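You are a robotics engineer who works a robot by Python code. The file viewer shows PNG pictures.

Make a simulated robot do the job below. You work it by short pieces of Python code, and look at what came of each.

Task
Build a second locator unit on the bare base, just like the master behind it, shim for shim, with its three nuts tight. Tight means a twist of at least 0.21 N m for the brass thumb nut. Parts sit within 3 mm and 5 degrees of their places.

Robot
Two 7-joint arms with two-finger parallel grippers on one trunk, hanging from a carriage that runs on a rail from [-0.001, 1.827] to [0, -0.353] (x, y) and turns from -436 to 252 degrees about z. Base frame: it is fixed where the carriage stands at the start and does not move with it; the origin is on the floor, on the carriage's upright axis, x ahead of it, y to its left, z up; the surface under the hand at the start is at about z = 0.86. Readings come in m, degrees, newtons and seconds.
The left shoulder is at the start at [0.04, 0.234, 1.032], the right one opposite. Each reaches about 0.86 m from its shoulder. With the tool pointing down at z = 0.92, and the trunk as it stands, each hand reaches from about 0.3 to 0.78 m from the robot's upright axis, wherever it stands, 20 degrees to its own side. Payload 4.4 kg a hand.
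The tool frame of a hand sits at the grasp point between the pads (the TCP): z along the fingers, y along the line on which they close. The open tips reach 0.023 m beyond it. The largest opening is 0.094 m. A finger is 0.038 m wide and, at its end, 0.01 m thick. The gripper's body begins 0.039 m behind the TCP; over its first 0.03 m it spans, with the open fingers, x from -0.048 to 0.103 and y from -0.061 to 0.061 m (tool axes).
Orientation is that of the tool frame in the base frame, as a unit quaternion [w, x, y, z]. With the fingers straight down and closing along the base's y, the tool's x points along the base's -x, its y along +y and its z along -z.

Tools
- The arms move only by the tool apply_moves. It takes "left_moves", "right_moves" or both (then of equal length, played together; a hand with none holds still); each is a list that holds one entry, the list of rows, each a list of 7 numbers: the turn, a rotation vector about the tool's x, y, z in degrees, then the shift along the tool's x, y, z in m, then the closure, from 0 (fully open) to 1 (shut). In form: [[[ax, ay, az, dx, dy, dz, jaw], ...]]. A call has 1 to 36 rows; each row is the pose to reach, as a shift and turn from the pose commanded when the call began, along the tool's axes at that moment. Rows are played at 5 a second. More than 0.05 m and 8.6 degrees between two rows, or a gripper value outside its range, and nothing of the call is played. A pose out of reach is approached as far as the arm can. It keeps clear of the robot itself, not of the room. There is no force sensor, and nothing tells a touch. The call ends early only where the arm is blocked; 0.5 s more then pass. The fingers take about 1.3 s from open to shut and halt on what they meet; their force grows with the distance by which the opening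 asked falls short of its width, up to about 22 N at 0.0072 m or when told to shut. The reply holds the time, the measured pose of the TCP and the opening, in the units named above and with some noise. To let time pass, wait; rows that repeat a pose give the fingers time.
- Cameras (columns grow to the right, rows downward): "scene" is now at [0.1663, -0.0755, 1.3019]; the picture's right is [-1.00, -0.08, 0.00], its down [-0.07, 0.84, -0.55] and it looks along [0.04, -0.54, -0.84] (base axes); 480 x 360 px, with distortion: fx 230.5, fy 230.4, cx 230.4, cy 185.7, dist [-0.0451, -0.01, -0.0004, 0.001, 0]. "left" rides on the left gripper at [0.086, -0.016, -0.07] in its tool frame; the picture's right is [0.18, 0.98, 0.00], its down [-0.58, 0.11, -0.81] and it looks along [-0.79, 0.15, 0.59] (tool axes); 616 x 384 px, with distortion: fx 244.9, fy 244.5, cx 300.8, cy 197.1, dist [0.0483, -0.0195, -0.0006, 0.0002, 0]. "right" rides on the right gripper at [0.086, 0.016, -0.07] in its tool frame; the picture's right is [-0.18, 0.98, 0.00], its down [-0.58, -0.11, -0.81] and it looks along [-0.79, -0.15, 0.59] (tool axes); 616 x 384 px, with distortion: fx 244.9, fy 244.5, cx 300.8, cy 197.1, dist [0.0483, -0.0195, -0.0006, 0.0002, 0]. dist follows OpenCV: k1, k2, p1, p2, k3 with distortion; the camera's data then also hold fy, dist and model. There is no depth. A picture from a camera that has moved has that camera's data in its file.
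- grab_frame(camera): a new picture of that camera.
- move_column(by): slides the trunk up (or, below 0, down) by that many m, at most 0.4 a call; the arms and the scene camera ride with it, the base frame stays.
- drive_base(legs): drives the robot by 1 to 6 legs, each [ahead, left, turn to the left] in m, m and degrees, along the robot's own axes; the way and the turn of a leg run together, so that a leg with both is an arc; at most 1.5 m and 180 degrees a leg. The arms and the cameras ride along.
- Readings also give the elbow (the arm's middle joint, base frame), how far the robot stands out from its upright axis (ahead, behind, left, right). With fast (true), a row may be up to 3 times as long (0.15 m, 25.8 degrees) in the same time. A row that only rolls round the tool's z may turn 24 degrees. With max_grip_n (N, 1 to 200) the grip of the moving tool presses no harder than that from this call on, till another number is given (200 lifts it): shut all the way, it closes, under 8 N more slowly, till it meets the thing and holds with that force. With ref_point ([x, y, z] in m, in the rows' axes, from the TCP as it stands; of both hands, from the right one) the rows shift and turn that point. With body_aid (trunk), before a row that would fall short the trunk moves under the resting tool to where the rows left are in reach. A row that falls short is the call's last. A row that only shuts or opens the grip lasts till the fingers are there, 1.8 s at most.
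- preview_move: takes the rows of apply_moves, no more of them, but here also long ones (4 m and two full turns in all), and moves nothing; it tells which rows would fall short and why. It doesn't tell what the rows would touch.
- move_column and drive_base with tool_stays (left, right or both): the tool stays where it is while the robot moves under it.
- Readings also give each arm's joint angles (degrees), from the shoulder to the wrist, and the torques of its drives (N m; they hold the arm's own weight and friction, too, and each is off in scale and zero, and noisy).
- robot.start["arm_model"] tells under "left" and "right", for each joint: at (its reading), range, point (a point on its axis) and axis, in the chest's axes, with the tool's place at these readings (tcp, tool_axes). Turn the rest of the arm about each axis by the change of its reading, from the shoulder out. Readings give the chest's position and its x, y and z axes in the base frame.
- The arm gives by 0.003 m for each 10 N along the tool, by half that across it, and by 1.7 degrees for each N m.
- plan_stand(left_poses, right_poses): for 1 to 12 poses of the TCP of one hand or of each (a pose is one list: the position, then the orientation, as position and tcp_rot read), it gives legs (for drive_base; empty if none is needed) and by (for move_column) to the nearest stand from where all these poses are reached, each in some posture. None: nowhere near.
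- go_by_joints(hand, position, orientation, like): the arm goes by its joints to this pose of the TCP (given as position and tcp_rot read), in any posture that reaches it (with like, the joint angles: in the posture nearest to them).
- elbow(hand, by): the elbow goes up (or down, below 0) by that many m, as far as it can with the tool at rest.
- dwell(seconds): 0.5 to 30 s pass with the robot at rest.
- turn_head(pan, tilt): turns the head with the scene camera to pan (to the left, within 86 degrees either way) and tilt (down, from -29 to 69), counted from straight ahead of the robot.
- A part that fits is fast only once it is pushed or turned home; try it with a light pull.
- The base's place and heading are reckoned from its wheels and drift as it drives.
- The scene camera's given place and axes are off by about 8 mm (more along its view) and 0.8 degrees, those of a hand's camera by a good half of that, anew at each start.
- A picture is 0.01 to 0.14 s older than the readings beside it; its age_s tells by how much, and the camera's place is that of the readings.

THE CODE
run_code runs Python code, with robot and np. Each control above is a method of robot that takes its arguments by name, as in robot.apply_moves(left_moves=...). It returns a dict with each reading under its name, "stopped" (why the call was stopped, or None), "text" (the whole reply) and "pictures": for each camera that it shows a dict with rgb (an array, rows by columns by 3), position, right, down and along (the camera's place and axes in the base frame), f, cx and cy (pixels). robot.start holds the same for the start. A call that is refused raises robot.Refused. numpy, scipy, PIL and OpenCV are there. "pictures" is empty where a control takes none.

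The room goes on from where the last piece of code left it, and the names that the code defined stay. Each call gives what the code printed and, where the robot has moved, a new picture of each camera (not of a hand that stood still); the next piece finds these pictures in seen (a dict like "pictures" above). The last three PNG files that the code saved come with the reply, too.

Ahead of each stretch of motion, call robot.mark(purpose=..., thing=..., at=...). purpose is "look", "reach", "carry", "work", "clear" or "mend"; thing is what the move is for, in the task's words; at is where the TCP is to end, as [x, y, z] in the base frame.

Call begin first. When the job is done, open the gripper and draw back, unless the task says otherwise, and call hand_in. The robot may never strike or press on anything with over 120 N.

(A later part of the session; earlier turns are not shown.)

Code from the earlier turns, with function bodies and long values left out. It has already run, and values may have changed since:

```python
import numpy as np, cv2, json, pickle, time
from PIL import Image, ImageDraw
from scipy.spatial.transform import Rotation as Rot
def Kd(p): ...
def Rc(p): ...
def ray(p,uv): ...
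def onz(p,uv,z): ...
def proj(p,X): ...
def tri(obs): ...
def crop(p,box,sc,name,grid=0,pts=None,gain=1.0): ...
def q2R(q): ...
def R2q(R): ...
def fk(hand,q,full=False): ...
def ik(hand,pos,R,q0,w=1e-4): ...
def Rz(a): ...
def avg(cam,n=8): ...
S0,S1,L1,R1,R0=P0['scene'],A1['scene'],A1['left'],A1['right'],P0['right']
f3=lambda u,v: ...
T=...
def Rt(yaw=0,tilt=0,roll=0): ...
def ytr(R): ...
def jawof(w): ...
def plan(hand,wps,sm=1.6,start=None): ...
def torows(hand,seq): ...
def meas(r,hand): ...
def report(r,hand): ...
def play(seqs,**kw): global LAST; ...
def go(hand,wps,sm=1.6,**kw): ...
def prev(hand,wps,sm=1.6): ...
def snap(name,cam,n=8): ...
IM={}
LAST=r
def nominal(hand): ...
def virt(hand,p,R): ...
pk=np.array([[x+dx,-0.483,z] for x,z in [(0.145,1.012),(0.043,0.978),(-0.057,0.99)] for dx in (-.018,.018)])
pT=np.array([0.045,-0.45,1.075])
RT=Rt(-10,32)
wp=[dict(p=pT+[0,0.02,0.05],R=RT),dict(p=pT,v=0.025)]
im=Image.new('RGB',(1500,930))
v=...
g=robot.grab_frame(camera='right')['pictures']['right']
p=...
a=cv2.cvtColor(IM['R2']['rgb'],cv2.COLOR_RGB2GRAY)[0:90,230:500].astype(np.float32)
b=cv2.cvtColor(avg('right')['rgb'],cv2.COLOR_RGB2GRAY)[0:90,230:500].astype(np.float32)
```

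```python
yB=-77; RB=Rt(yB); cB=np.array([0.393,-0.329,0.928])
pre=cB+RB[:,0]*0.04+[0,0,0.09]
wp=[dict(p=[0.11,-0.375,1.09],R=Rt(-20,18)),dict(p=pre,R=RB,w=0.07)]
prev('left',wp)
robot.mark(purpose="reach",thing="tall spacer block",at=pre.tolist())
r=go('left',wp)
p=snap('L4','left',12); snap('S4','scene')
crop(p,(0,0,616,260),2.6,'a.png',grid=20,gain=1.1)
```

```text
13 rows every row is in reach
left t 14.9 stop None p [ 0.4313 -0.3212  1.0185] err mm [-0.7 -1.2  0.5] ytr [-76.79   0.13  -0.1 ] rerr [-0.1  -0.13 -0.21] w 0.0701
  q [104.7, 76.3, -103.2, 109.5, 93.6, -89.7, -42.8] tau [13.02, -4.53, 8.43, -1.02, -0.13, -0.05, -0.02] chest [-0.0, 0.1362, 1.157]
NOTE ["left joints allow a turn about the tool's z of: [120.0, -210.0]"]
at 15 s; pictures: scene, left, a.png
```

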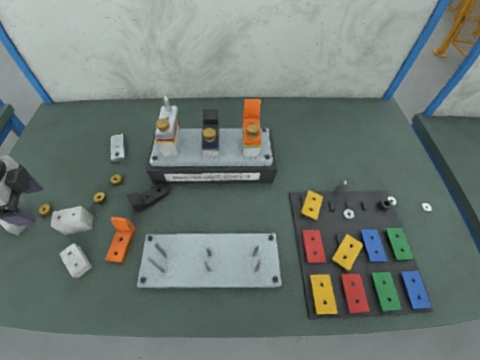

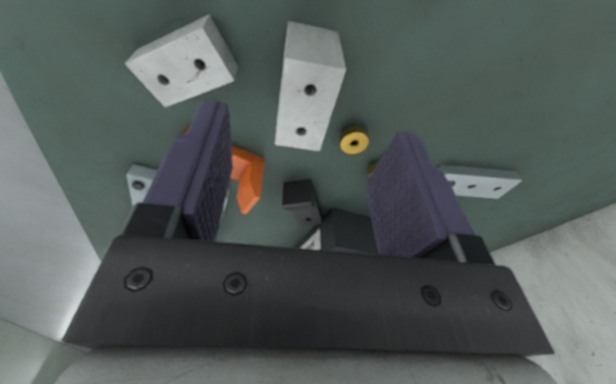

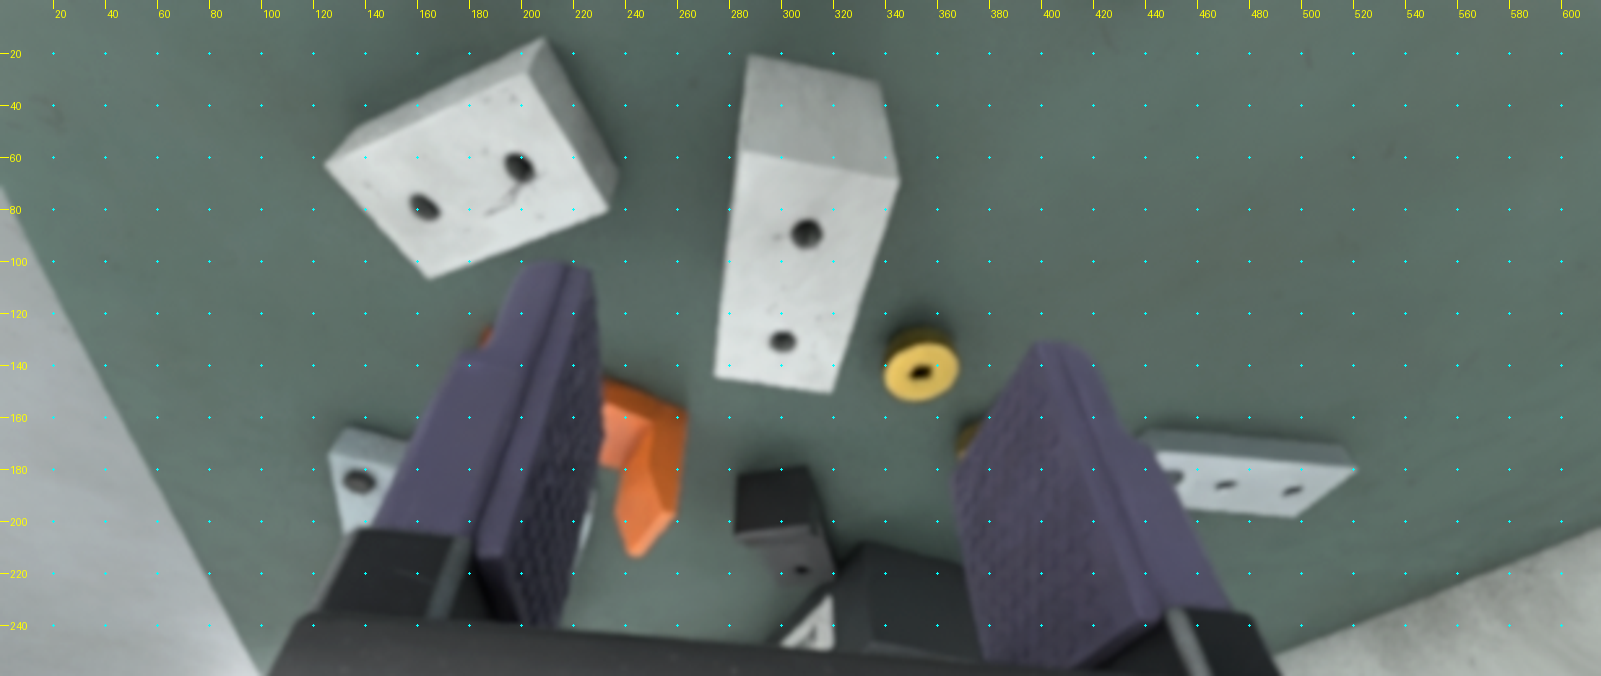

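```python
lib4=r'''
from scipy.ndimage import map_coordinates, gaussian_filter
def rv2R(v): return cv2.Rodrigues(np.asarray(v,float))[0]
def R2rv(R): return cv2.Rodrigues(np.asarray(R,float))[0].ravel()
D2R=np.pi/180
if 'X' not in globals() or not isinstance(globals()['X'],dict): X={};F={};T0={}
def prior(key,mu,sig,name=None):
    mu=np.atleast_1d(np.array(mu,float));sig=np.ones_like(mu)*sig
    if key not in X: X[key]=mu.copy()
    F[name or 'prior:'+key]=dict(keys=[key],f=lambda X:(X[key]-mu)/sig,rob=0)
def tcp(name,Xs=None):
    Xs=Xs or X; d=Xs['T:'+name];t,R=T0[name]; return t+d[:3],rv2R(d[3:])@R
NOM={h:nominal(h) for h in ['left','right']}; NOM['scene']=(np.zeros(3),np.eye(3))
def mount(c,Xs=None):
    Xs=Xs or X; m=Xs['M:'+c];t,R=NOM[c]; return t+m[:3],R@rv2R(m[3:])
def campose(name,Xs=None):
    c=IM[name]['cam'];t,R=tcp(name,Xs);mt,mR=mount(c,Xs); return t+R@mt,R@mR
def pcam(p,c):
    x=c[:,0]/c[:,2];y=c[:,1]/c[:,2];k1,k2,p1,p2,k3=p['dist'];r2=x*x+y*y;g=1+k1*r2+k2*r2*r2
    return np.c_[p['f']*(x*g+2*p1*x*y+p2*(r2+2*x*x))+p['cx'],p['fy']*(y*g+p1*(r2+2*y*y)+2*p2*x*y)+p['cy']]
def pj(name,P,Xs=None):
    t,R=campose(name,Xs); return pcam(IM[name],(np.asarray(P,float).reshape(-1,3)-t)@R)
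def cal(name):
    t,R=campose(name);p=dict(IM[name]);p.update(position=t,right=R[:,0],down=R[:,1],along=R[:,2]);return p
def Ecmd(h,p,R,Xs=None):
    e=(Xs or X)['E:'+h];Re=rv2R(e[3:]);c=np.array([0,-.3,.95]); return Re@(p-c)+c+e[:3],Re@R
def Einv(h,p,R):
    e=X['E:'+h];Re=rv2R(e[3:]);c=np.array([0,-.3,.95]); return Re.T@(np.asarray(p)-c-e[:3])+c,Re.T@R
SIG=dict(rp=.00055,rr=.10*D2R,cp=.0005,cr=.15*D2R)
def addim(name,loose=1.,usecmd=True):
    p=IM[name];c=p['cam'];mt,mR=NOM[c];Rr=Rc(p)@mR.T;tr=p['position']-Rr@mt
    T0[name]=(tr,Rr);key='T:'+name;X.setdefault(key,np.zeros(6))
    ms=[(tr,Rr)]
    if c!='scene' and 'r' in p: ms.append(meas(p['r'],c))
    def f(Xs):
        t,R=tcp(name,Xs); return np.concatenate([np.r_[(t-a)/SIG['rp'],R2rv(R@b.T)/SIG['rr']] for a,b in ms])/loose
    F['pose:'+name]=dict(keys=[key],f=f,rob=0)
    if usecmd and 'cmd' in p:
        def g(Xs):
            t,R=tcp(name,Xs);a,b=Ecmd(c,p['cmd']['p'],p['cmd']['R'],Xs); return np.r_[(t-a)/SIG['cp'],R2rv(R@b.T)/SIG['cr']]
        F['cmd:'+name]=dict(keys=[key,'E:'+c],f=g,rob=0)
class G:
    """geometry: keys + function of the state giving Nx3 world points"""
    def __init__(s,keys,f): s.keys=list(keys);s.f=f
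def ptobs(name,g,uv,tag,sig=0.5):
    uv=np.array(uv,float).reshape(-1,2);c=IM[name]['cam']
    F['pt:%s:%s'%(name,tag)]=dict(keys=list(dict.fromkeys(['T:'+name,'M:'+c]+g.keys)),f=lambda Xs:((pj(name,g.f(Xs),Xs)-uv)/sig).ravel(),rob=2.,sig=sig)
def freept(key,init=None):
    if key not in X: X[key]=np.array(init,float); prior(key,init,0.3)
    return G([key],lambda Xs:Xs[key][None])
def solve(it=6,only=None,verbose=True):
    keys=[k for k in X if (only is None or k in only)];off={};n=0
    for k in keys: off[k]=n;n+=len(X[k])
    fs=[f for f in F.values() if any(k in off for k in f['keys'])]
    for i in range(it):
        H=np.zeros((n,n));b=np.zeros(n);cost=0
        for f in fs:
            r=f['f'](X);w=np.ones_like(r) if not f['rob'] else 1/(1+(r/f['rob'])**2)
            w=w*f.get('wt',1.);idx=[];J=[]
            for k in f['keys']:
                if k not in off: continue
                x=X[k]
                for j in range(len(x)):
                    x[j]+=1e-6;J.append((f['f'](X)-r)/1e-6);x[j]-=1e-6;idx.append(off[k]+j)
            J=np.array(J);H[np.ix_(idx,idx)]+=(J*w)@J.T;b[idx]-=(J*w)@r;cost+=(w*r*r).sum()
        d=np.linalg.solve(H+1e-6*np.eye(n),b)
        for k in keys: X[k]+=d[off[k]:off[k]+len(X[k])]
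        if np.abs(d).max()<2e-5: break
    C=np.linalg.inv(H+1e-6*np.eye(n));sd=np.sqrt(np.abs(np.diag(C)))
    for k in keys: SD[k]=sd[off[k]:off[k]+len(X[k])]
    if verbose: print('cost',round(cost,1),'it',i,'n',n)
SD=globals().get('SD',{})
def show(*ks):
    for k in ks: print(k,np.round(X[k]*1000,2),'sd',np.round(SD.get(k,0*X[k])*1000,2))
def resid(pref,thr=0):
    for k,f in F.items():
        if k.startswith(pref):
            r=f['f'](X)*f.get('sig',1)
            if np.sqrt(np.mean(r*r))>thr: print(k,np.round(r,2) if len(r)<13 else ('n',len(r),'rms',round(float(np.sqrt(np.mean(r*r))),2),'med',round(float(np.median(np.abs(r))),2)))
def drop(pref):
    for k in [k for k in F if k.startswith(pref)]: del F[k]
# ---- object frames
def fr_table(key):   # x,y,yaw on the table
    def f(Xs):
        a=Xs[key];c,s=np.cos(a[2]),np.sin(a[2]);return np.array([a[0],a[1],Xs['ZT'][0]]),np.array([[c,-s,0],[s,c,0],[0,0,1.]])
    return G([key,'ZT'],f)
def fr_flat(key):    # x,y,z,yaw
    def f(Xs):
        a=Xs[key];c,s=np.cos(a[3]),np.sin(a[3]);return a[:3],np.array([[c,-s,0],[s,c,0],[0,0,1.]])
    return G([key],f)
def fr_free(key):    # x,y,z,yaw,pitch,roll
    def f(Xs):
        a=Xs[key];return a[:3],rv2R([0,0,a[3]])@rv2R([a[5],a[4],0])
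    return G([key],f)
FLIP=np.diag([1.,-1,-1])
def fr_held(key,name):  # origin in the tool frame, rotvec; object x along tool x, z up
    def f(Xs):
        a=Xs[key];t,R=tcp(name,Xs);return t+R@a[:3],R@rv2R(a[3:])@FLIP
    return G([key,'T:'+name],f)
def put(fr,keys,loc):
    def f(Xs):
        t,R=fr.f(Xs);return np.asarray(loc(Xs),float).reshape(-1,3)@R.T+t
    return G(fr.keys+list(keys),f)
# ---- edges
def fingermask(rgb):
    a=gaussian_filter(rgb.astype(float),(1,1,0));r,g,b=a[...,0],a[...,1],a[...,2]
    m=((b-g>7)&(r-g>-1)&(b>r+3)&(b<170)&(b-r<45)).astype(np.uint8)
    m=cv2.morphologyEx(m,cv2.MORPH_OPEN,np.ones((3,3),np.uint8));return cv2.dilate(m,np.ones((7,7),np.uint8))>0
EP=globals().get('EP',{})
def edgeobs(name,g,tag,rng=3.,thr=4.,sig=0.4,mask=None,neff=25,pol=None):
    """g.f gives (N,2,3)->flattened 2N points: sample points followed by points a little further along the edge"""
    p=IM[name];c=p['cam'];uv=pj(name,g.f(X));N=len(uv)//2;tg=uv[N:]-uv[:N];uv=uv[:N]
    tg/=np.linalg.norm(tg,axis=1,keepdims=True)+1e-12;nm=np.c_[tg[:,1],-tg[:,0]]
    if 'fm' not in p: p['fm']=fingermask(p['rgb']) if c!='scene' else np.zeros(p['rgb'].shape[:2],bool)
    a=p['rgb'].astype(float);Hh,Ww=a.shape[:2];s=np.arange(-rng-1.5,rng+1.51,.25)
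    ok=[];mu=[];sg=[]
    for i in range(N):
        u,v=uv[i]
        if not(2<u<Ww-3 and 2<v<Hh-3) or p['fm'][int(v),int(u)]: continue
        if c!='scene' and v>barline(c,u): continue
        if mask is not None and not mask(u,v): continue
        pr=0
        for o in(-.7,0,.7):
            q=uv[i]+s[:,None]*nm[i]+o*tg[i]
            pr=pr+np.stack([map_coordinates(a[...,k],[q[:,1],q[:,0]],order=1,mode='nearest') for k in range(3)],1)/3
        dp=pr[4:]-pr[:-4];ss=s[2:-2];gm=np.sqrt((dp**2).mean(1));gm=gaussian_filter(gm,1.2)
        if pol is not None: gm=gm*(np.sign(dp.sum(1))==pol)
        pk=[k for k in range(2,len(gm)-2) if gm[k]>=gm[k-1] and gm[k]>gm[k+1] and abs(ss[k])<=rng and gm[k]>thr]
        if not pk: continue
        k=max(pk,key=lambda k:gm[k]/(1+(ss[k]/rng)**2))
        lo=k;hi=k
        while lo>0 and gm[lo-1]>.6*gm[k] and gm[lo-1]<=gm[lo]: lo-=1
        while hi<len(gm)-1 and gm[hi+1]>.6*gm[k] and gm[hi+1]<=gm[hi]: hi+=1
        w=gm[lo:hi+1]-.6*gm[k];e=(w*ss[lo:hi+1]).sum()/w.sum()
        ok.append(i);mu.append(uv[i]+e*nm[i]);sg.append(np.clip(dp[k].mean()/25,-1,1))
    key='ed:%s:%s'%(name,tag)
    if len(ok)<3: F.pop(key,None);EP.pop(key,None);return 0
    ok=np.array(ok);mu=np.array(mu);sg=np.array(sg);nn=nm[ok];EP[key]=mu
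    F[key]=dict(keys=list(dict.fromkeys(['T:'+name,'M:'+c,'B:'+c]+g.keys)),rob=1.5,sig=sig,wt=min(1.,neff/len(ok)),
        f=lambda Xs:(((pj(name,g.f(Xs)[ok],Xs)-mu)*nn).sum(1)-Xs['B:'+c][0]*sg)/sig)
    return len(ok)
def barline(c,u): return 232+(u-120)*0.072 if c=='left' else 240-(u-160)*0.075
def segs(S,n=8,m=.12):
    S=np.asarray(S,float);t=np.linspace(m,1-m,n)[None,:,None];A=S[:,0][:,None];B=S[:,1][:,None]
    P=(A+(B-A)*t).reshape(-1,3);Q=(A+(B-A)*(t+.01)).reshape(-1,3);return P,Q
def circ(c,r,n=16,a0=0,a1=360):
    a=np.radians(a0+(a1-a0)*(np.arange(n)+.5)/n);f=lambda a:np.c_[c[0]+r*np.cos(a),c[1]+r*np.sin(a),np.full(len(a),c[2])]
    return f(a),f(a+.02)
def cat(*L): return np.r_[np.concatenate([l[0] for l in L]),np.concatenate([l[1] for l in L])]
def boxsegs(lo,hi):
    c=lambda i,j,k:[(lo,hi)[i][0],(lo,hi)[j][1],(lo,hi)[k][2]];E=[]
    for j in(0,1):
        for k in(0,1):
            E.append(([c(0,j,k),c(1,j,k)],((1,j),(2,k))));E.append(([c(j,0,k),c(j,1,k)],((0,j),(2,k))));E.append(([c(j,k,0),c(j,k,1)],((0,j),(1,k))))
    return E
def boxobs(name,fr,keys,lohi,tag,bottom=True,sel=None,**kw):
    t,R=fr.f(X);cl=R.T@(campose(name)[0]-t);lo,hi=lohi(X)
    vis=lambda ax,s:(cl[ax]>hi[ax]+.004) if s else (cl[ax]<lo[ax]-.004)
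    idx=[i for i,(e,fs) in enumerate(boxsegs(lo,hi)) if (vis(*fs[0]) or vis(*fs[1])) and (bottom or (2,0) not in fs) and (sel is None or sel(fs,vis))]
    def loc(Xs):
        E=boxsegs(*lohi(Xs));return cat(segs([E[i][0] for i in idx]))
    return edgeobs(name,put(fr,keys,loc),tag,**kw)
def view(name,box,sc,fn,pref=None,extra=None,grid=20,gain=1.15):
    im=crop(IM[name],box,sc,None,grid=grid,gain=gain);d=ImageDraw.Draw(im)
    for k,m in EP.items():
        if k in F and k.startswith('ed:'+name+':'+(pref or '')):
            rr=F[k]['f'](X)*F[k]['sig']
            for (u,v),e in zip(m,rr):
                x=(u-box[0]+.5)*sc;y=(v-box[1]+.5)*sc;d.ellipse([x-1.5,y-1.5,x+1.5,y+1.5],fill=(0,255,0) if abs(e)<.6 else (255,0,0))
    if extra is not None:
        for u,v in pj(name,extra):
            x=(u-box[0]+.5)*sc;y=(v-box[1]+.5)*sc;d.line([(x-4,y),(x+4,y)],fill=(255,0,255));d.line([(x,y-4),(x,y+4)],fill=(255,0,255))
    if fn: im.save(fn)
    return im
def side(ims,fn):
    im=Image.new('RGB',(sum(i.width for i in ims),max(i.height for i in ims)));x=0
    for i in ims: im.paste(i,(x,0));x+=i.width
    im.save(fn)
'''
open('lib4.py','w').write(lib4); X=None; exec(lib4)
for c,sp,sr in [('left',.004,.5),('right',.004,.5),('scene',.008,.8)]:
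    prior('M:'+c,np.zeros(6),np.r_[[sp]*3,[sr*D2R]*3]); prior('B:'+c,[0.],.3)
for h in ['left','right']: prior('E:'+h,np.zeros(6),np.r_[[.001]*3,[.15*D2R]*3])
prior('ZT',[.86],.005)
for n in ['S1','S2','S3','S4','L1','L3','L4','R1']: addim(n)
for n in ['S0','R0']: addim(n,loose=4)
nm={id(S0):'S0',id(S1):'S1',id(L1):'L1',id(R1):'R1',id(R0):'R0'}
for k,o in T.items():
    g=freept('p:'+k,tri(o)[0])
    for p_,uv in o: ptobs(nm[id(p_)],g,uv,k,sig=0.7 if nm[id(p_)]=='R0' else .5)
for k,uv in dict(blkB2=(309.3,88.7),blkB1=(300.2,130.3),blkC1=(198.6,63.3),blkC2=(162.5,78.6),nut2=(353.5,142.2),boltFL=(137.3,184.2),holder_far=(496.2,187.8),black1=(307.5,218.4)).items(): ptobs('L4',freept('p:'+k),uv,k)
for k,uv in dict(mnut2=(324,118.5),mnut1=(489.5,181)).items(): ptobs('L3',freept('p:'+k),uv,k,sig=1.2)
solve(10); show('M:left','M:right','M:scene'); resid('pt',0.6)
for k in T: show('p:'+k)
```

```text
cost 47.9 it 5 n 175
M:left [-5.83 -2.28  5.25  5.6  -2.37 -1.22] sd [1.62 2.02 2.8  3.85 3.32 3.74]
M:right [ 1.55 -2.99 -2.02 -3.31 -4.48 -4.87] sd [2.6  3.02 2.89 6.23 6.51 5.16]
M:scene [-7.    1.66  2.28  1.03 -2.59 -8.14] sd [2.91 3.21 2.68 5.89 4.27 3.52]
p:mboltFL [ 197.36 -482.54  951.13] sd [1.69 1.65 3.14]
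p:mboltFR [ -97.04 -483.05  951.52] sd [2.01 3.05 4.08]
p:mboltBR [ -96.38 -576.25  954.59] sd [1.96 4.77 4.95]
p:mnut3 [ -54.63 -502.72 1035.38] sd [1.88 3.17 3.27]
p:mnut2 [  50.62 -504.86 1020.19] sd [1.79 1.98 2.44]
p:mnut1 [ 155.56 -502.28 1053.49] sd [1.61 2.15 2.91]
p:mpin [ 157.35 -574.79 1072.72] sd [1.71 4.96 3.49]
p:orangetipL [ -34.08 -577.69 1059.83] sd [1.86 4.36 3.49]
p:holder_big [ 352.59 -561.48  872.88] sd [1.58 1.71 4.05]
p:holder_far [ 371.35 -626.39  874.22] sd [1.17 1.39 3.53]
p:nut3 [ 509.53 -370.6   874.39] sd [2.49 2.11 4.12]
p:nut2 [ 363.97 -408.34  875.26] sd [1.27 1.49 3.29]
p:black1 [ 198.64 -430.07  874.77] sd [1.57 1.22 3.12]
p:black2 [ 228.5  -409.34  873.35] sd [1.72 1.57 3.76]
p:blkB1 [ 386.11 -335.32  917.65] sd [1.29 1.65 3.1 ]
p:blkB2 [ 421.5  -326.94  917.63] sd [1.3  1.73 3.16]
p:blkA1 [ 576.94 -325.46  896.37] sd [3.21 2.44 4.43]
p:blkA2 [ 606.72 -343.23  897.51] sd [3.64 2.54 4.6 ]
p:blkC1 [ 386.97 -248.27  882.76] sd [1.51 2.06 3.23]
p:blkC2 [ 361.81 -222.33  882.41] sd [1.61 2.15 3.19]
p:boltFL [ 196.86 -191.06  881.17] sd [2.03 2.1  3.05]
p:boltBL [ 197.11 -287.37  882.84] sd [2.15 2.49 4.6 ]
p:w1 [-309.94 -350.35  875.79] sd [2.73 4.47 6.37]
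p:w2 [-543.81 -370.26  870.47] sd [6.04 5.58 7.91]
p:g1 [-413.62 -284.54  883.2 ] sd [3.58 3.87 6.79]
p:b1 [-347.75 -283.1   881.42] sd [2.88 3.72 6.43]
p:pin [-299.29 -421.64  922.92] sd [2.69 5.2  5.7 ]
at 15 s; pictures: none, as the robot has not moved
```

```python
prior('dB',[.072,.033,.036,.004],[.004,.003,.002,.001])
def initblk(k,h):
    a,b=X['p:%s1'%k],X['p:%s2'%k];c=(a+b)/2;d=b-a
    X['P:'+k]=np.array([c[0],c[1],np.arctan2(d[1],d[0])]);prior('P:'+k,X['P:'+k].copy(),[.02,.02,.3]);prior('h:'+k,[h],.006);prior('o:'+k,[0.],.001)
for k,h in [('blkB',.058),('blkA',.038),('blkC',.023)]: initblk(k,h)
def blklohi(k): return lambda Xs:(np.array([-Xs['dB'][0]/2+Xs['o:'+k][0],-Xs['dB'][1]/2,0]),np.array([Xs['dB'][0]/2+Xs['o:'+k][0],Xs['dB'][1]/2,Xs['h:'+k][0]]))
def blkholes(k,fr): return put(fr,['dB','h:'+k],lambda Xs:[[-Xs['dB'][2]/2,0,Xs['h:'+k][0]],[Xs['dB'][2]/2,0,Xs['h:'+k][0]]])
def blkobs(n,k,fr=None,holes=True,**kw):
    fr=fr or fr_table('P:'+k)
    a=boxobs(n,fr,['dB','h:'+k,'o:'+k],blklohi(k),k,bottom=False,**kw)
    if holes: edgeobs(n,put(fr,['dB','h:'+k],lambda Xs:cat(*[circ([s*Xs['dB'][2]/2,0,Xs['h:'+k][0]],Xs['dB'][3],12) for s in(-1,1)])),k+'h',rng=min(kw.get('rng',2),2.),neff=10,mask=kw.get('mask'))
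    return a
for k in ['blkB','blkA','blkC']:
    g=blkholes(k,fr_table('P:'+k))
    F['link:'+k]=dict(keys=g.keys+['p:%s1'%k,'p:%s2'%k],f=(lambda g,k:lambda Xs:(g.f(Xs)-np.array([Xs['p:%s1'%k],Xs['p:%s2'%k]])).ravel()/.0004)(g,k),rob=0)
# plates: frame at the top face, x along the long side
prior('dP',[.32,.12,.016,.147,.047,.007,.005],[.01,.006,.004,.004,.004,.002,.002])  # L,W,thick,bolt x,bolt y,bolt r,bolt h
X['P:plate']=np.array([.05,-.239,.877,0.]);prior('P:plate',X['P:plate'].copy(),[.02,.02,.01,.05])
X['P:mplate']=np.array([.05,-.53,.947,0.]);prior('P:mplate',X['P:mplate'].copy(),[.02,.02,.01,.05])
F['plateZ']=dict(keys=['P:plate','dP','ZT'],f=lambda Xs:np.array([Xs['P:plate'][2]-Xs['dP'][2]-Xs['ZT'][0]])/.0003,rob=0)
def bolt(pl,sx,sy): return put(fr_flat('P:'+pl),['dP'],lambda Xs:[sx*Xs['dP'][3],sy*Xs['dP'][4],Xs['dP'][6]])
for pl,nm_,sx,sy in [('plate','boltFL',1,1),('plate','boltBL',1,-1),('mplate','mboltFL',1,1),('mplate','mboltFR',-1,1),('mplate','mboltBR',-1,-1)]:
    g=bolt(pl,sx,sy); F['link:'+nm_]=dict(keys=g.keys+['p:'+nm_],f=(lambda g,k:lambda Xs:(g.f(Xs)[0]-Xs['p:'+k])/.0007)(g,nm_),rob=0)
ptobs('S1',bolt('plate',-1,1),(286.2,265.9),'bFR');ptobs('S1',bolt('plate',-1,-1),(279.8,215.8),'bBR')
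solve(8)
platelohi=lambda Xs:(np.array([-Xs['dP'][0]/2,-Xs['dP'][1]/2,-Xs['dP'][2]]),np.array([Xs['dP'][0]/2,Xs['dP'][1]/2,0]))
def sil(fs,vis): return vis(*fs[0])!=vis(*fs[1])
for rg in [4,2.5,2]:
    for n,ks in dict(L4='BC',S0='ABC',S1='BC',S2='BC',S4='BC',R0='AB').items():
        for k in ks: blkobs(n,'blk'+k,holes=(n=='L4'),rng=rg if n=='L4' else min(rg,2.5))
    for n in ['S1','S2','S4']: boxobs(n,fr_flat('P:plate'),['dP'],platelohi,'plate',rng=rg,sel=lambda fs,vis:sil(fs,vis) and (2,0) not in fs)
    solve(5)
show('M:left','M:right','M:scene','dB','h:blkB','h:blkA','h:blkC','o:blkB','o:blkC','P:blkB','ZT','dP','P:plate','P:mplate','B:left','B:scene');resid('ed');resid('pt',.7)
view('L4',(110,0,380,170),5.5,'a.png');view('S2',(0,190,300,300),5,'b.png')
```

```text
cost 49.3 it 2 n 209
cost 231.1 it 4 n 209
cost 210.3 it 4 n 209
cost 208.3 it 4 n 209
M:left [-6.58 -1.58  4.8   7.5  -3.79 -2.16] sd [1.35 1.76 2.21 2.91 2.85 2.77]
M:right [ 0.88 -2.47 -1.72 -2.93 -6.47 -4.22] sd [2.17 2.6  2.65 5.48 6.03 4.93]
M:scene [-7.71 -0.37  2.98 -1.07 -2.53 -7.34] sd [2.44 2.2  2.31 3.13 2.96 2.78]
dB [71.22 39.5  36.18  4.7 ] sd [0.35 0.22 0.26 0.14]
h:blkB [57.55] sd [2.44]
h:blkA [37.16] sd [2.62]
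h:blkC [23.05] sd [2.45]
o:blkB [0.17] sd [0.19]
o:blkC [-0.01] sd [0.19]
P:blkB [ 403.34 -331.89  235.62] sd [1.13 1.41 4.17]
ZT [861.04] sd [2.92]
dP [320.29 120.24  17.18 146.85  48.23   7.     3.97] sd [1.37 0.61 2.52 0.6  0.47 2.   1.21]
P:plate [  50.44 -240.36  878.23    3.72] sd [1.77 1.56 2.41 3.25]
P:mplate [  50.21 -531.11  947.63    2.12] sd [1.31 1.46 2.62 5.64]
B:left [856.49] sd [138.5]
B:scene [200.38] sd [60.18]
ed:L4:blkB ('n', 48, 'rms', 0.3, 'med', 0.18)
ed:L4:blkBh ('n', 24, 'rms', 0.25, 'med', 0.21)
ed:L4:blkC ('n', 55, 'rms', 0.31, 'med', 0.14)
ed:L4:blkCh ('n', 24, 'rms', 0.21, 'med', 0.19)
ed:S0:blkA ('n', 48, 'rms', 0.18, 'med', 0.16)
ed:S0:blkB ('n', 56, 'rms', 0.3, 'med', 0.13)
ed:S0:blkC ('n', 56, 'rms', 0.29, 'med', 0.18)
ed:S1:blkB ('n', 56, 'rms', 0.27, 'med', 0.2)
ed:S1:blkC ('n', 55, 'rms', 0.52, 'med', 0.17)
ed:S2:blkB ('n', 55, 'rms', 0.35, 'med', 0.15)
ed:S2:blkC ('n', 53, 'rms', 0.59, 'med', 0.17)
ed:S4:blkB ('n', 52, 'rms', 0.43, 'med', 0.18)
ed:S4:blkC ('n', 53, 'rms', 0.63, 'med', 0.24)
ed:R0:blkA ('n', 56, 'rms', 0.37, 'med', 0.16)
ed:R0:blkB ('n', 35, 'rms', 0.15, 'med', 0.09)
ed:S1:plate ('n', 40, 'rms', 0.24, 'med', 0.14)
ed:S2:plate ('n', 40, 'rms', 0.23, 'med', 0.17)
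ed:S4:plate ('n', 40, 'rms', 0.16, 'med', 0.09)
at 15 s; pictures: a.png, b.png
```

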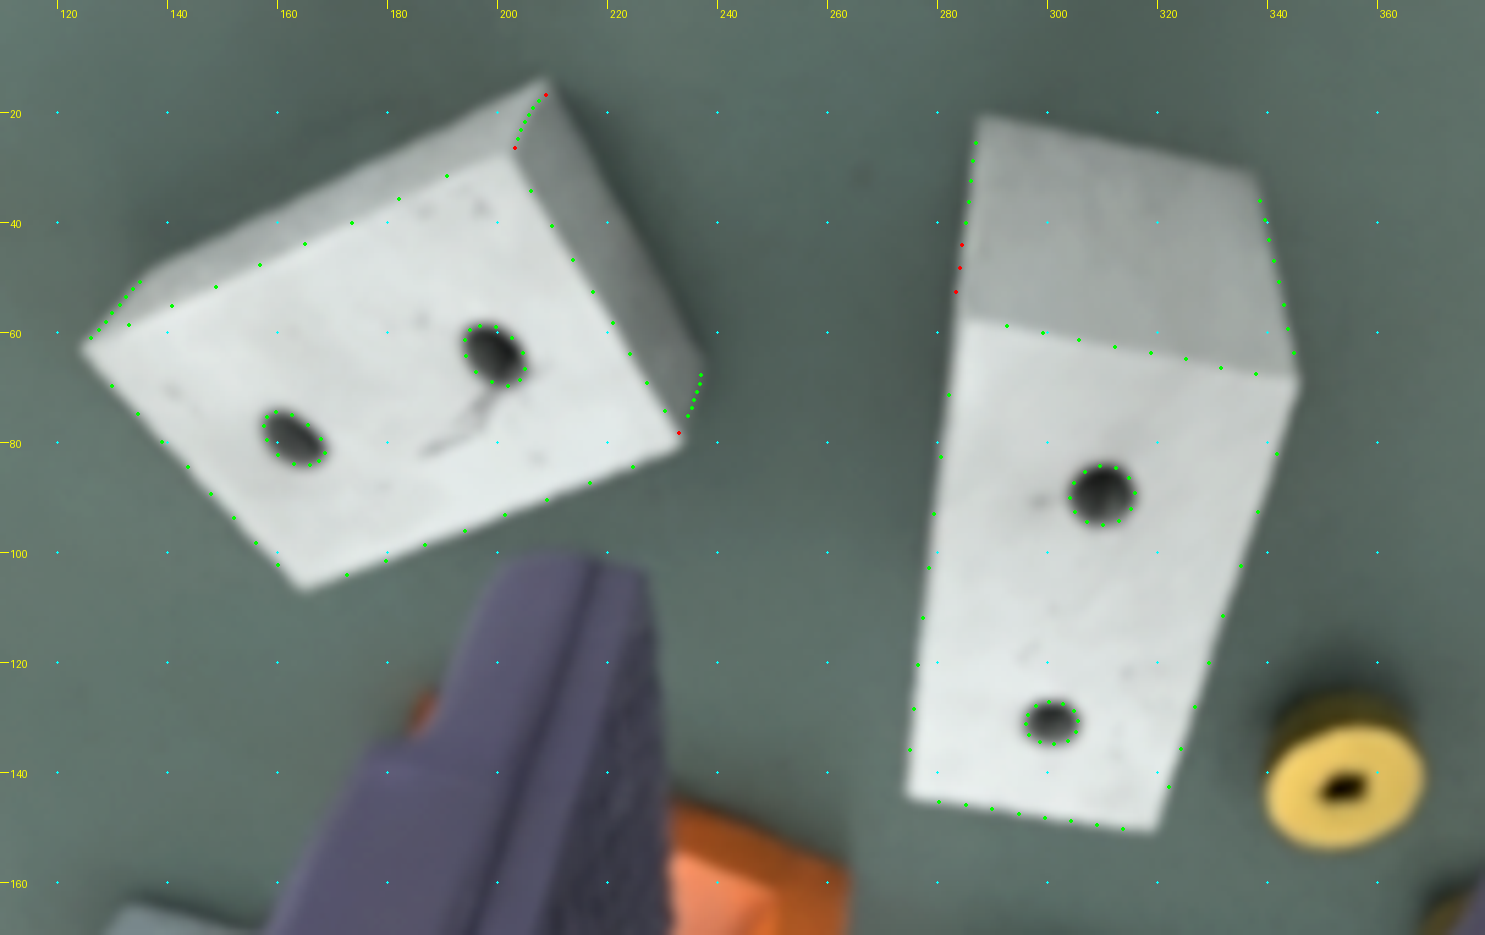

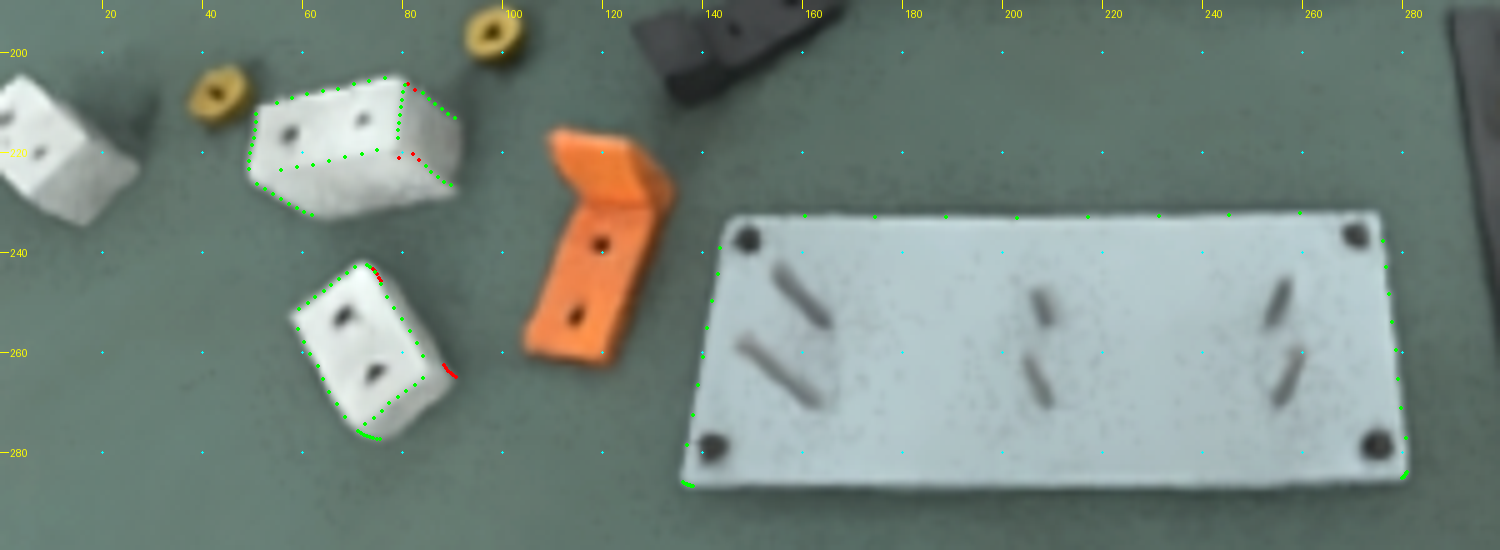

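```python
side([crop(IM['L3'],(50,80,250,310),4,None,grid=10,gain=1.7),crop(IM['L3'],(370,100,570,330),4,None,grid=10,gain=1.7)],'a.png')
side([crop(IM['L4'],(90,80,290,310),4,None,grid=10,gain=1.7),crop(IM['L4'],(340,100,540,330),4,None,grid=10,gain=1.7)],'b.png')
side([crop(IM['R1'],(100,110,300,310),4,None,grid=10,gain=1.5),crop(IM['R1'],(360,85,560,285),4,None,grid=10,gain=1.5)],'c.png')
```

```text
at 15 s; pictures: a.png, b.png, c.png
```

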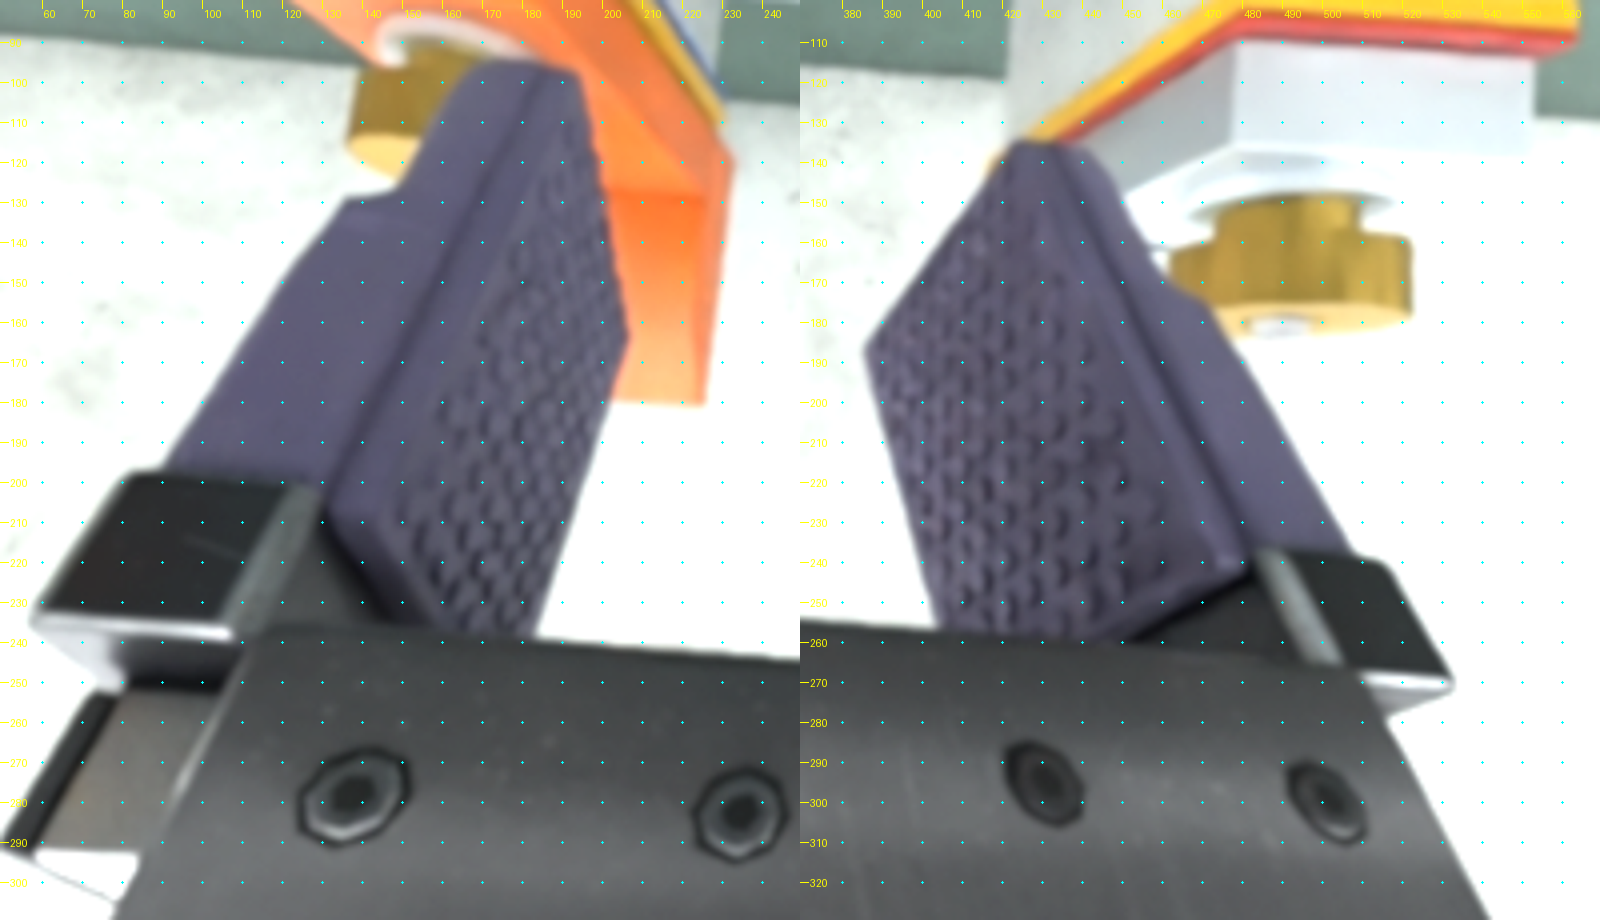

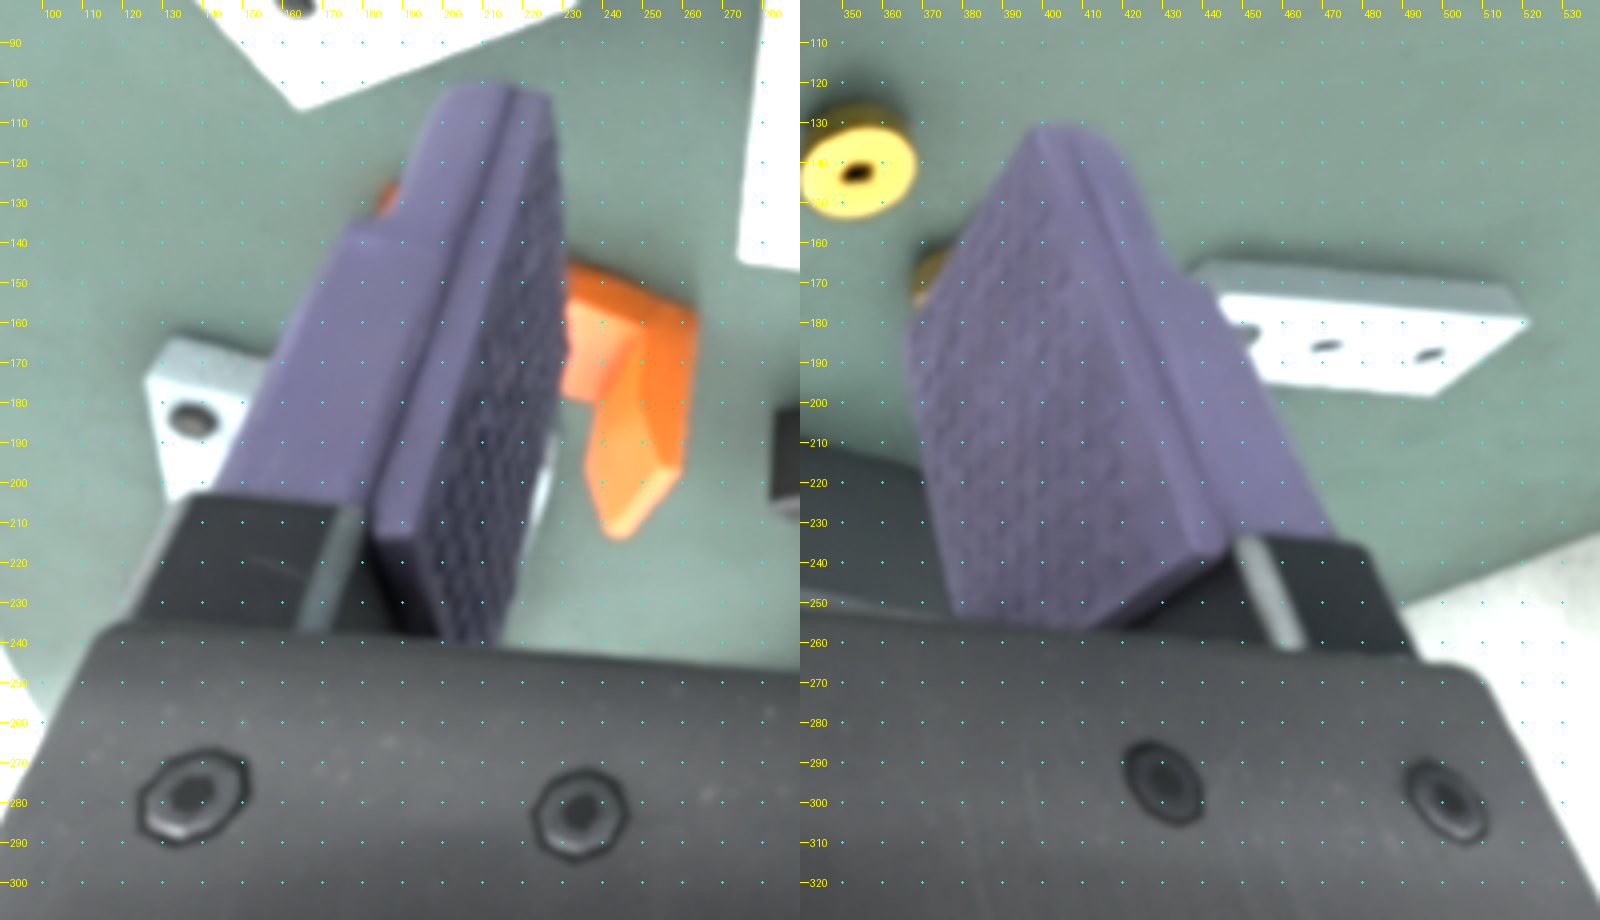

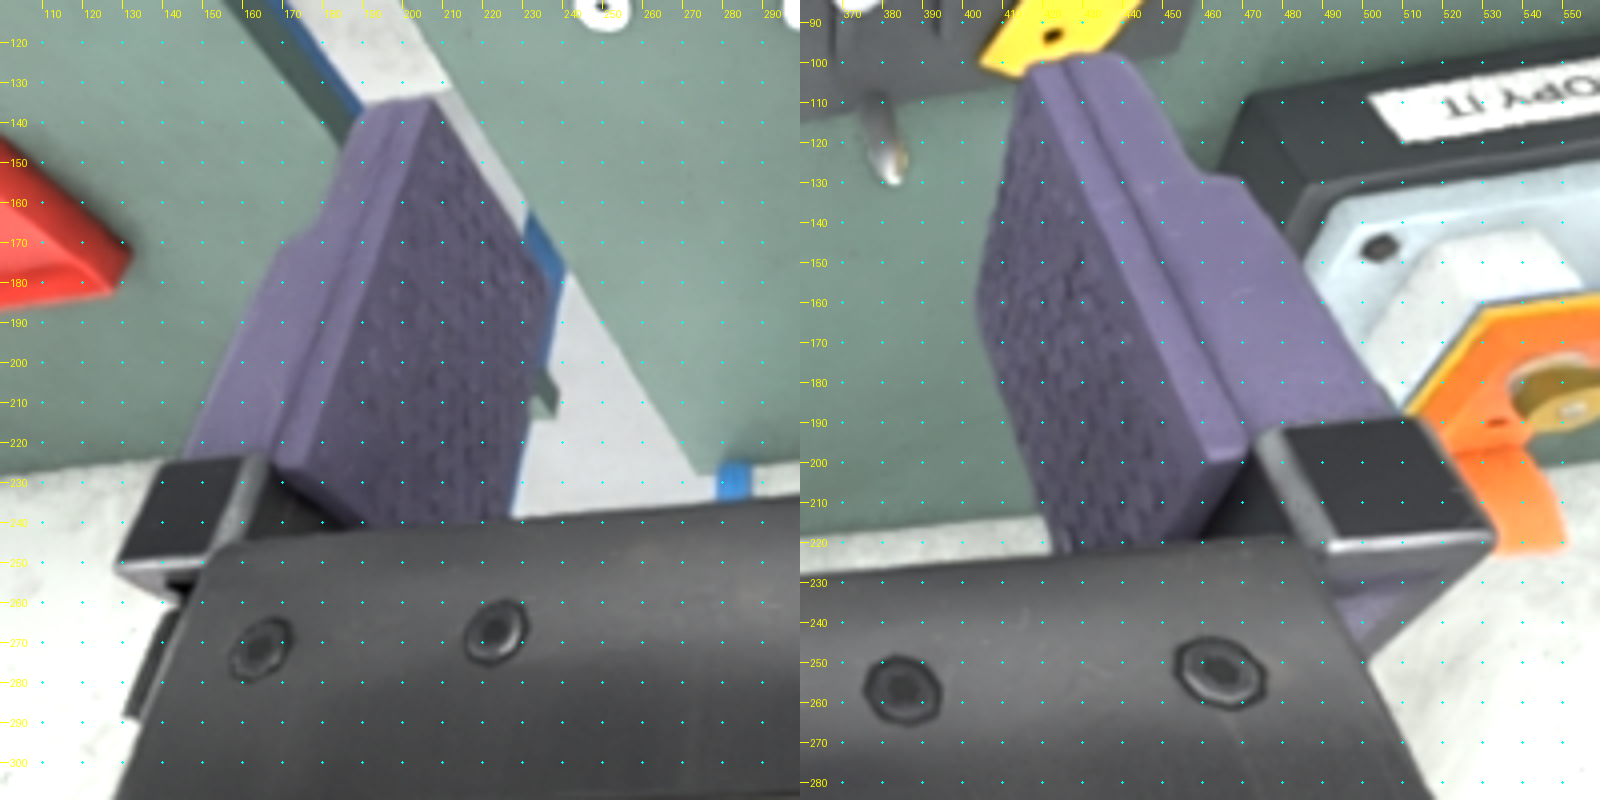

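```python
prior('fing',[.019,.023,0,-.023],[.0005,.0005,.0005,.004]); prior('screw',[.03,-.05,.02,.04],.02)
def toolobs(name,keys,loc,uv,tag,sig):
    p=IM[name];c=p['cam'];uv=np.array(uv,float)
    def f(Xs):
        t,R=mount(c,Xs);return ((pcam(p,(np.array(loc(Xs))-t)@R)-uv)/sig).ravel()
    F['pt:%s:%s'%(name,tag)]=dict(keys=['M:'+c]+keys,f=f,rob=2.,sig=sig)
def fingloc(w): return lambda Xs:[[sx*Xs['fing'][0],s*(w/2+Xs['fing'][2]),Xs['fing'][iz]] for s in(-1,1) for sx,iz in((1,1),(-1,1),(1,3))]
toolobs('L3',['fing'],fingloc(.0941),[(194,97.5),(206.3,164.5),(143.5,209.5),(421.5,134.5),(385.8,186.5),(473,241.5)],'fing',.8)
toolobs('L4',['fing'],fingloc(.0701),[(227,102.5),(231.3,167),(192.3,213.3),(397,131),(365.3,184),(438,238.5)],'fing',.8)
toolobs('R1',['fing'],fingloc(.0938),[(207.3,133.3),(236.3,183),(175.5,226),(415,100.3),(403,161.3),(461.3,199.3)],'fing',.8)
sl=lambda Xs:[[Xs['screw'][0],y,Xs['screw'][1]] for y in(-Xs['screw'][3],-Xs['screw'][2],Xs['screw'][2],Xs['screw'][3])]
toolobs('L3',['screw'],sl,[(137.8,278.2),(234.3,282.7),(430.3,295),(500.7,299.7)],'screw',.4)
toolobs('R1',['screw'],sl,[(164.2,271.2),(223.2,267.1),(384.7,256.8),(464.2,252.4)],'screw',.4)
def blkobs(n,k,fr=None,holes=True,bottom=True,**kw):
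    fr=fr or fr_table('P:'+k)
    a=boxobs(n,fr,['dB','h:'+k,'o:'+k],blklohi(k),k,bottom=bottom,**kw)
    if holes: edgeobs(n,put(fr,['dB','h:'+k],lambda Xs:cat(*[circ([s*Xs['dB'][2]/2,0,Xs['h:'+k][0]],Xs['dB'][3],12) for s in(-1,1)])),k+'h',rng=min(kw.get('rng',2),2.),neff=10,mask=kw.get('mask'))
    return a
solve(8)
for rg in [3,2]:
    for n,ks in dict(L4='BC',S0='ABC',S1='BC',S2='BC',S4='BC',R0='AB').items():
        for k in ks: blkobs(n,'blk'+k,holes=(n=='L4'),rng=rg if n=='L4' else 2,sel=None if n=='L4' else sil)
    solve(5)
show('M:left','M:right','M:scene','fing','screw','dB','h:blkB','h:blkA','h:blkC','o:blkB','o:blkC','P:blkB','ZT','dP','P:plate','P:mplate','B:left','B:scene','E:left');resid('pt:L3');resid('pt:L4:f');resid('pt:R1')
```

```text
cost 235.4 it 7 n 217
cost 218.4 it 4 n 217
cost 218.1 it 3 n 217
M:left [-7.78 -1.54  5.89  7.89 -2.76 -0.93] sd [0.53 0.21 0.73 2.12 1.57 1.15]
M:right [ 1.69 -3.99 -2.46 -4.89 -6.   -3.82] sd [0.58 0.27 0.78 2.86 2.67 1.49]
M:scene [-6.76  1.37  5.1   2.57 -3.51 -8.08] sd [1.45 1.72 1.35 2.95 2.54 1.84]
fing [ 18.41  22.96   0.96 -28.5 ] sd [0.18 0.48 0.28 0.58]
screw [ 26.28 -48.26  21.62  39.42] sd [0.4  0.65 0.19 0.34]
dB [71.3  39.61 36.13  4.58] sd [0.27 0.2  0.23 0.14]
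h:blkB [58.89] sd [0.38]
h:blkA [38.74] sd [0.63]
h:blkC [24.06] sd [0.37]
o:blkB [0.14] sd [0.19]
o:blkC [-0.01] sd [0.19]
P:blkB [ 402.58 -332.44  235.14] sd [0.57 0.46 3.31]
ZT [859.02] sd [0.89]
dP [320.25 120.59  18.3  146.58  48.27   7.     3.62] sd [1.12 0.54 1.35 0.48 0.46 2.   1.19]
P:plate [  49.78 -241.55  877.33    5.08] sd [0.8  0.87 1.47 2.19]
P:mplate [  50.09 -531.41  947.81    1.85] sd [0.85 1.35 1.9  5.01]
B:left [709.67] sd [144.35]
B:scene [26.14] sd [64.18]
E:left [-0.07 -0.08  0.13 -0.17 -0.43  0.55] sd [0.43 0.49 0.49 1.53 1.26 1.24]
pt:L3:mnut2 [ 0.05 -0.4 ]
pt:L3:mnut1 [ 0.02 -0.09]
pt:L3:fing [ 0.42 -0.07  0.35 -0.14 -0.83 -0.06  2.33 -0.16 -0.63  0.1   0.   -0.38]
pt:L3:screw [-0.04 -0.15  0.24  0.06 -0.12 -0.01 -0.03  0.19]
pt:L4:fing [-0.01  0.51  0.03  0.5  -0.04  0.71  1.11 -0.52 -0.58  0.11 -0.56 -0.91]
pt:R1:w1 [0.03 0.14]
pt:R1:w2 [0.03 0.17]
pt:R1:g1 [-0.01 -0.03]
pt:R1:b1 [-0.   -0.02]
pt:R1:pin [-0.04 -0.23]
pt:R1:fing [ 0.32  0.14  1.22 -1.87 -0.31  0.29  0.61  0.46 -0.41 -0.18 -0.6   0.15]
pt:R1:screw [-0.04  0.12 -0.16 -0.02  0.31 -0.07 -0.08 -0.07]
at 15 s; pictures: none, as the robot has not moved
```

```python
def W(h,p,R,**kw):
    a,b=Einv(h,p,R); return dict(p=a,R=b,**kw)
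b=X['P:blkB']; top=X['ZT'][0]+X['h:blkB'][0]; yB=np.degrees(b[2])-90; RB=Rt(yB)
g=np.array([b[0],b[1],top+0.011]); print(g,yB)
robot.mark(purpose="reach",thing="tall spacer block",at=g.tolist())
r=go('left',[W('left',g+[0,0,.035],RB,w=.062),W('left',g,RB,v=.018)])
p=snap('L5','left',12); addim('L5')
for rg in [4,2]:
    blkobs('L5','blkB',rng=rg); solve(4)
show('M:left','dB','P:blkB','h:blkB','ZT','T:L5');resid('ed:L5')
view('L5',(130,0,480,260),4,'a.png')
```

```text
[ 0.4026 -0.3324  0.9289] -76.52773847551133
left t 16.4 stop None p [ 0.4026 -0.3323  0.9293] err mm [-0.   0.3  0.7] ytr [-76.9  -0.    0. ] rerr [-0.02  0.02  0.34] w 0.0624
  q [94.2, 71.3, -105.9, 108.6, 87.5, -78.2, -38.5] tau [13.97, -0.7, 8.48, -0.37, -0.14, 0.02, -0.07] chest [-0.0, 0.1361, 1.1571]
NOTE ["left joints allow a turn about the tool's z of: [130.0, -210.0]"]
cost 239.1 it 3 n 223
cost 246.6 it 3 n 223
M:left [-8.01 -1.5   6.21  7.32 -2.69 -1.05] sd [0.51 0.2  0.7  1.66 1.53 1.09]
dB [71.36 39.62 36.22  4.55] sd [0.25 0.17 0.18 0.09]
P:blkB [ 403.05 -332.39  236.68] sd [0.5  0.35 2.4 ]
h:blkB [58.86] sd [0.36]
ZT [859.54] sd [0.81]
T:L5 [-1.28  0.25 -0.03  0.03 -0.25  0.47] sd [0.27 0.27 0.29 1.07 1.06 1.09]
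ed:L5:blkB ('n', 44, 'rms', 0.29, 'med', 0.19)
ed:L5:blkBh ('n', 23, 'rms', 0.44, 'med', 0.16)
at 16 s; pictures: scene, left, a.png
```

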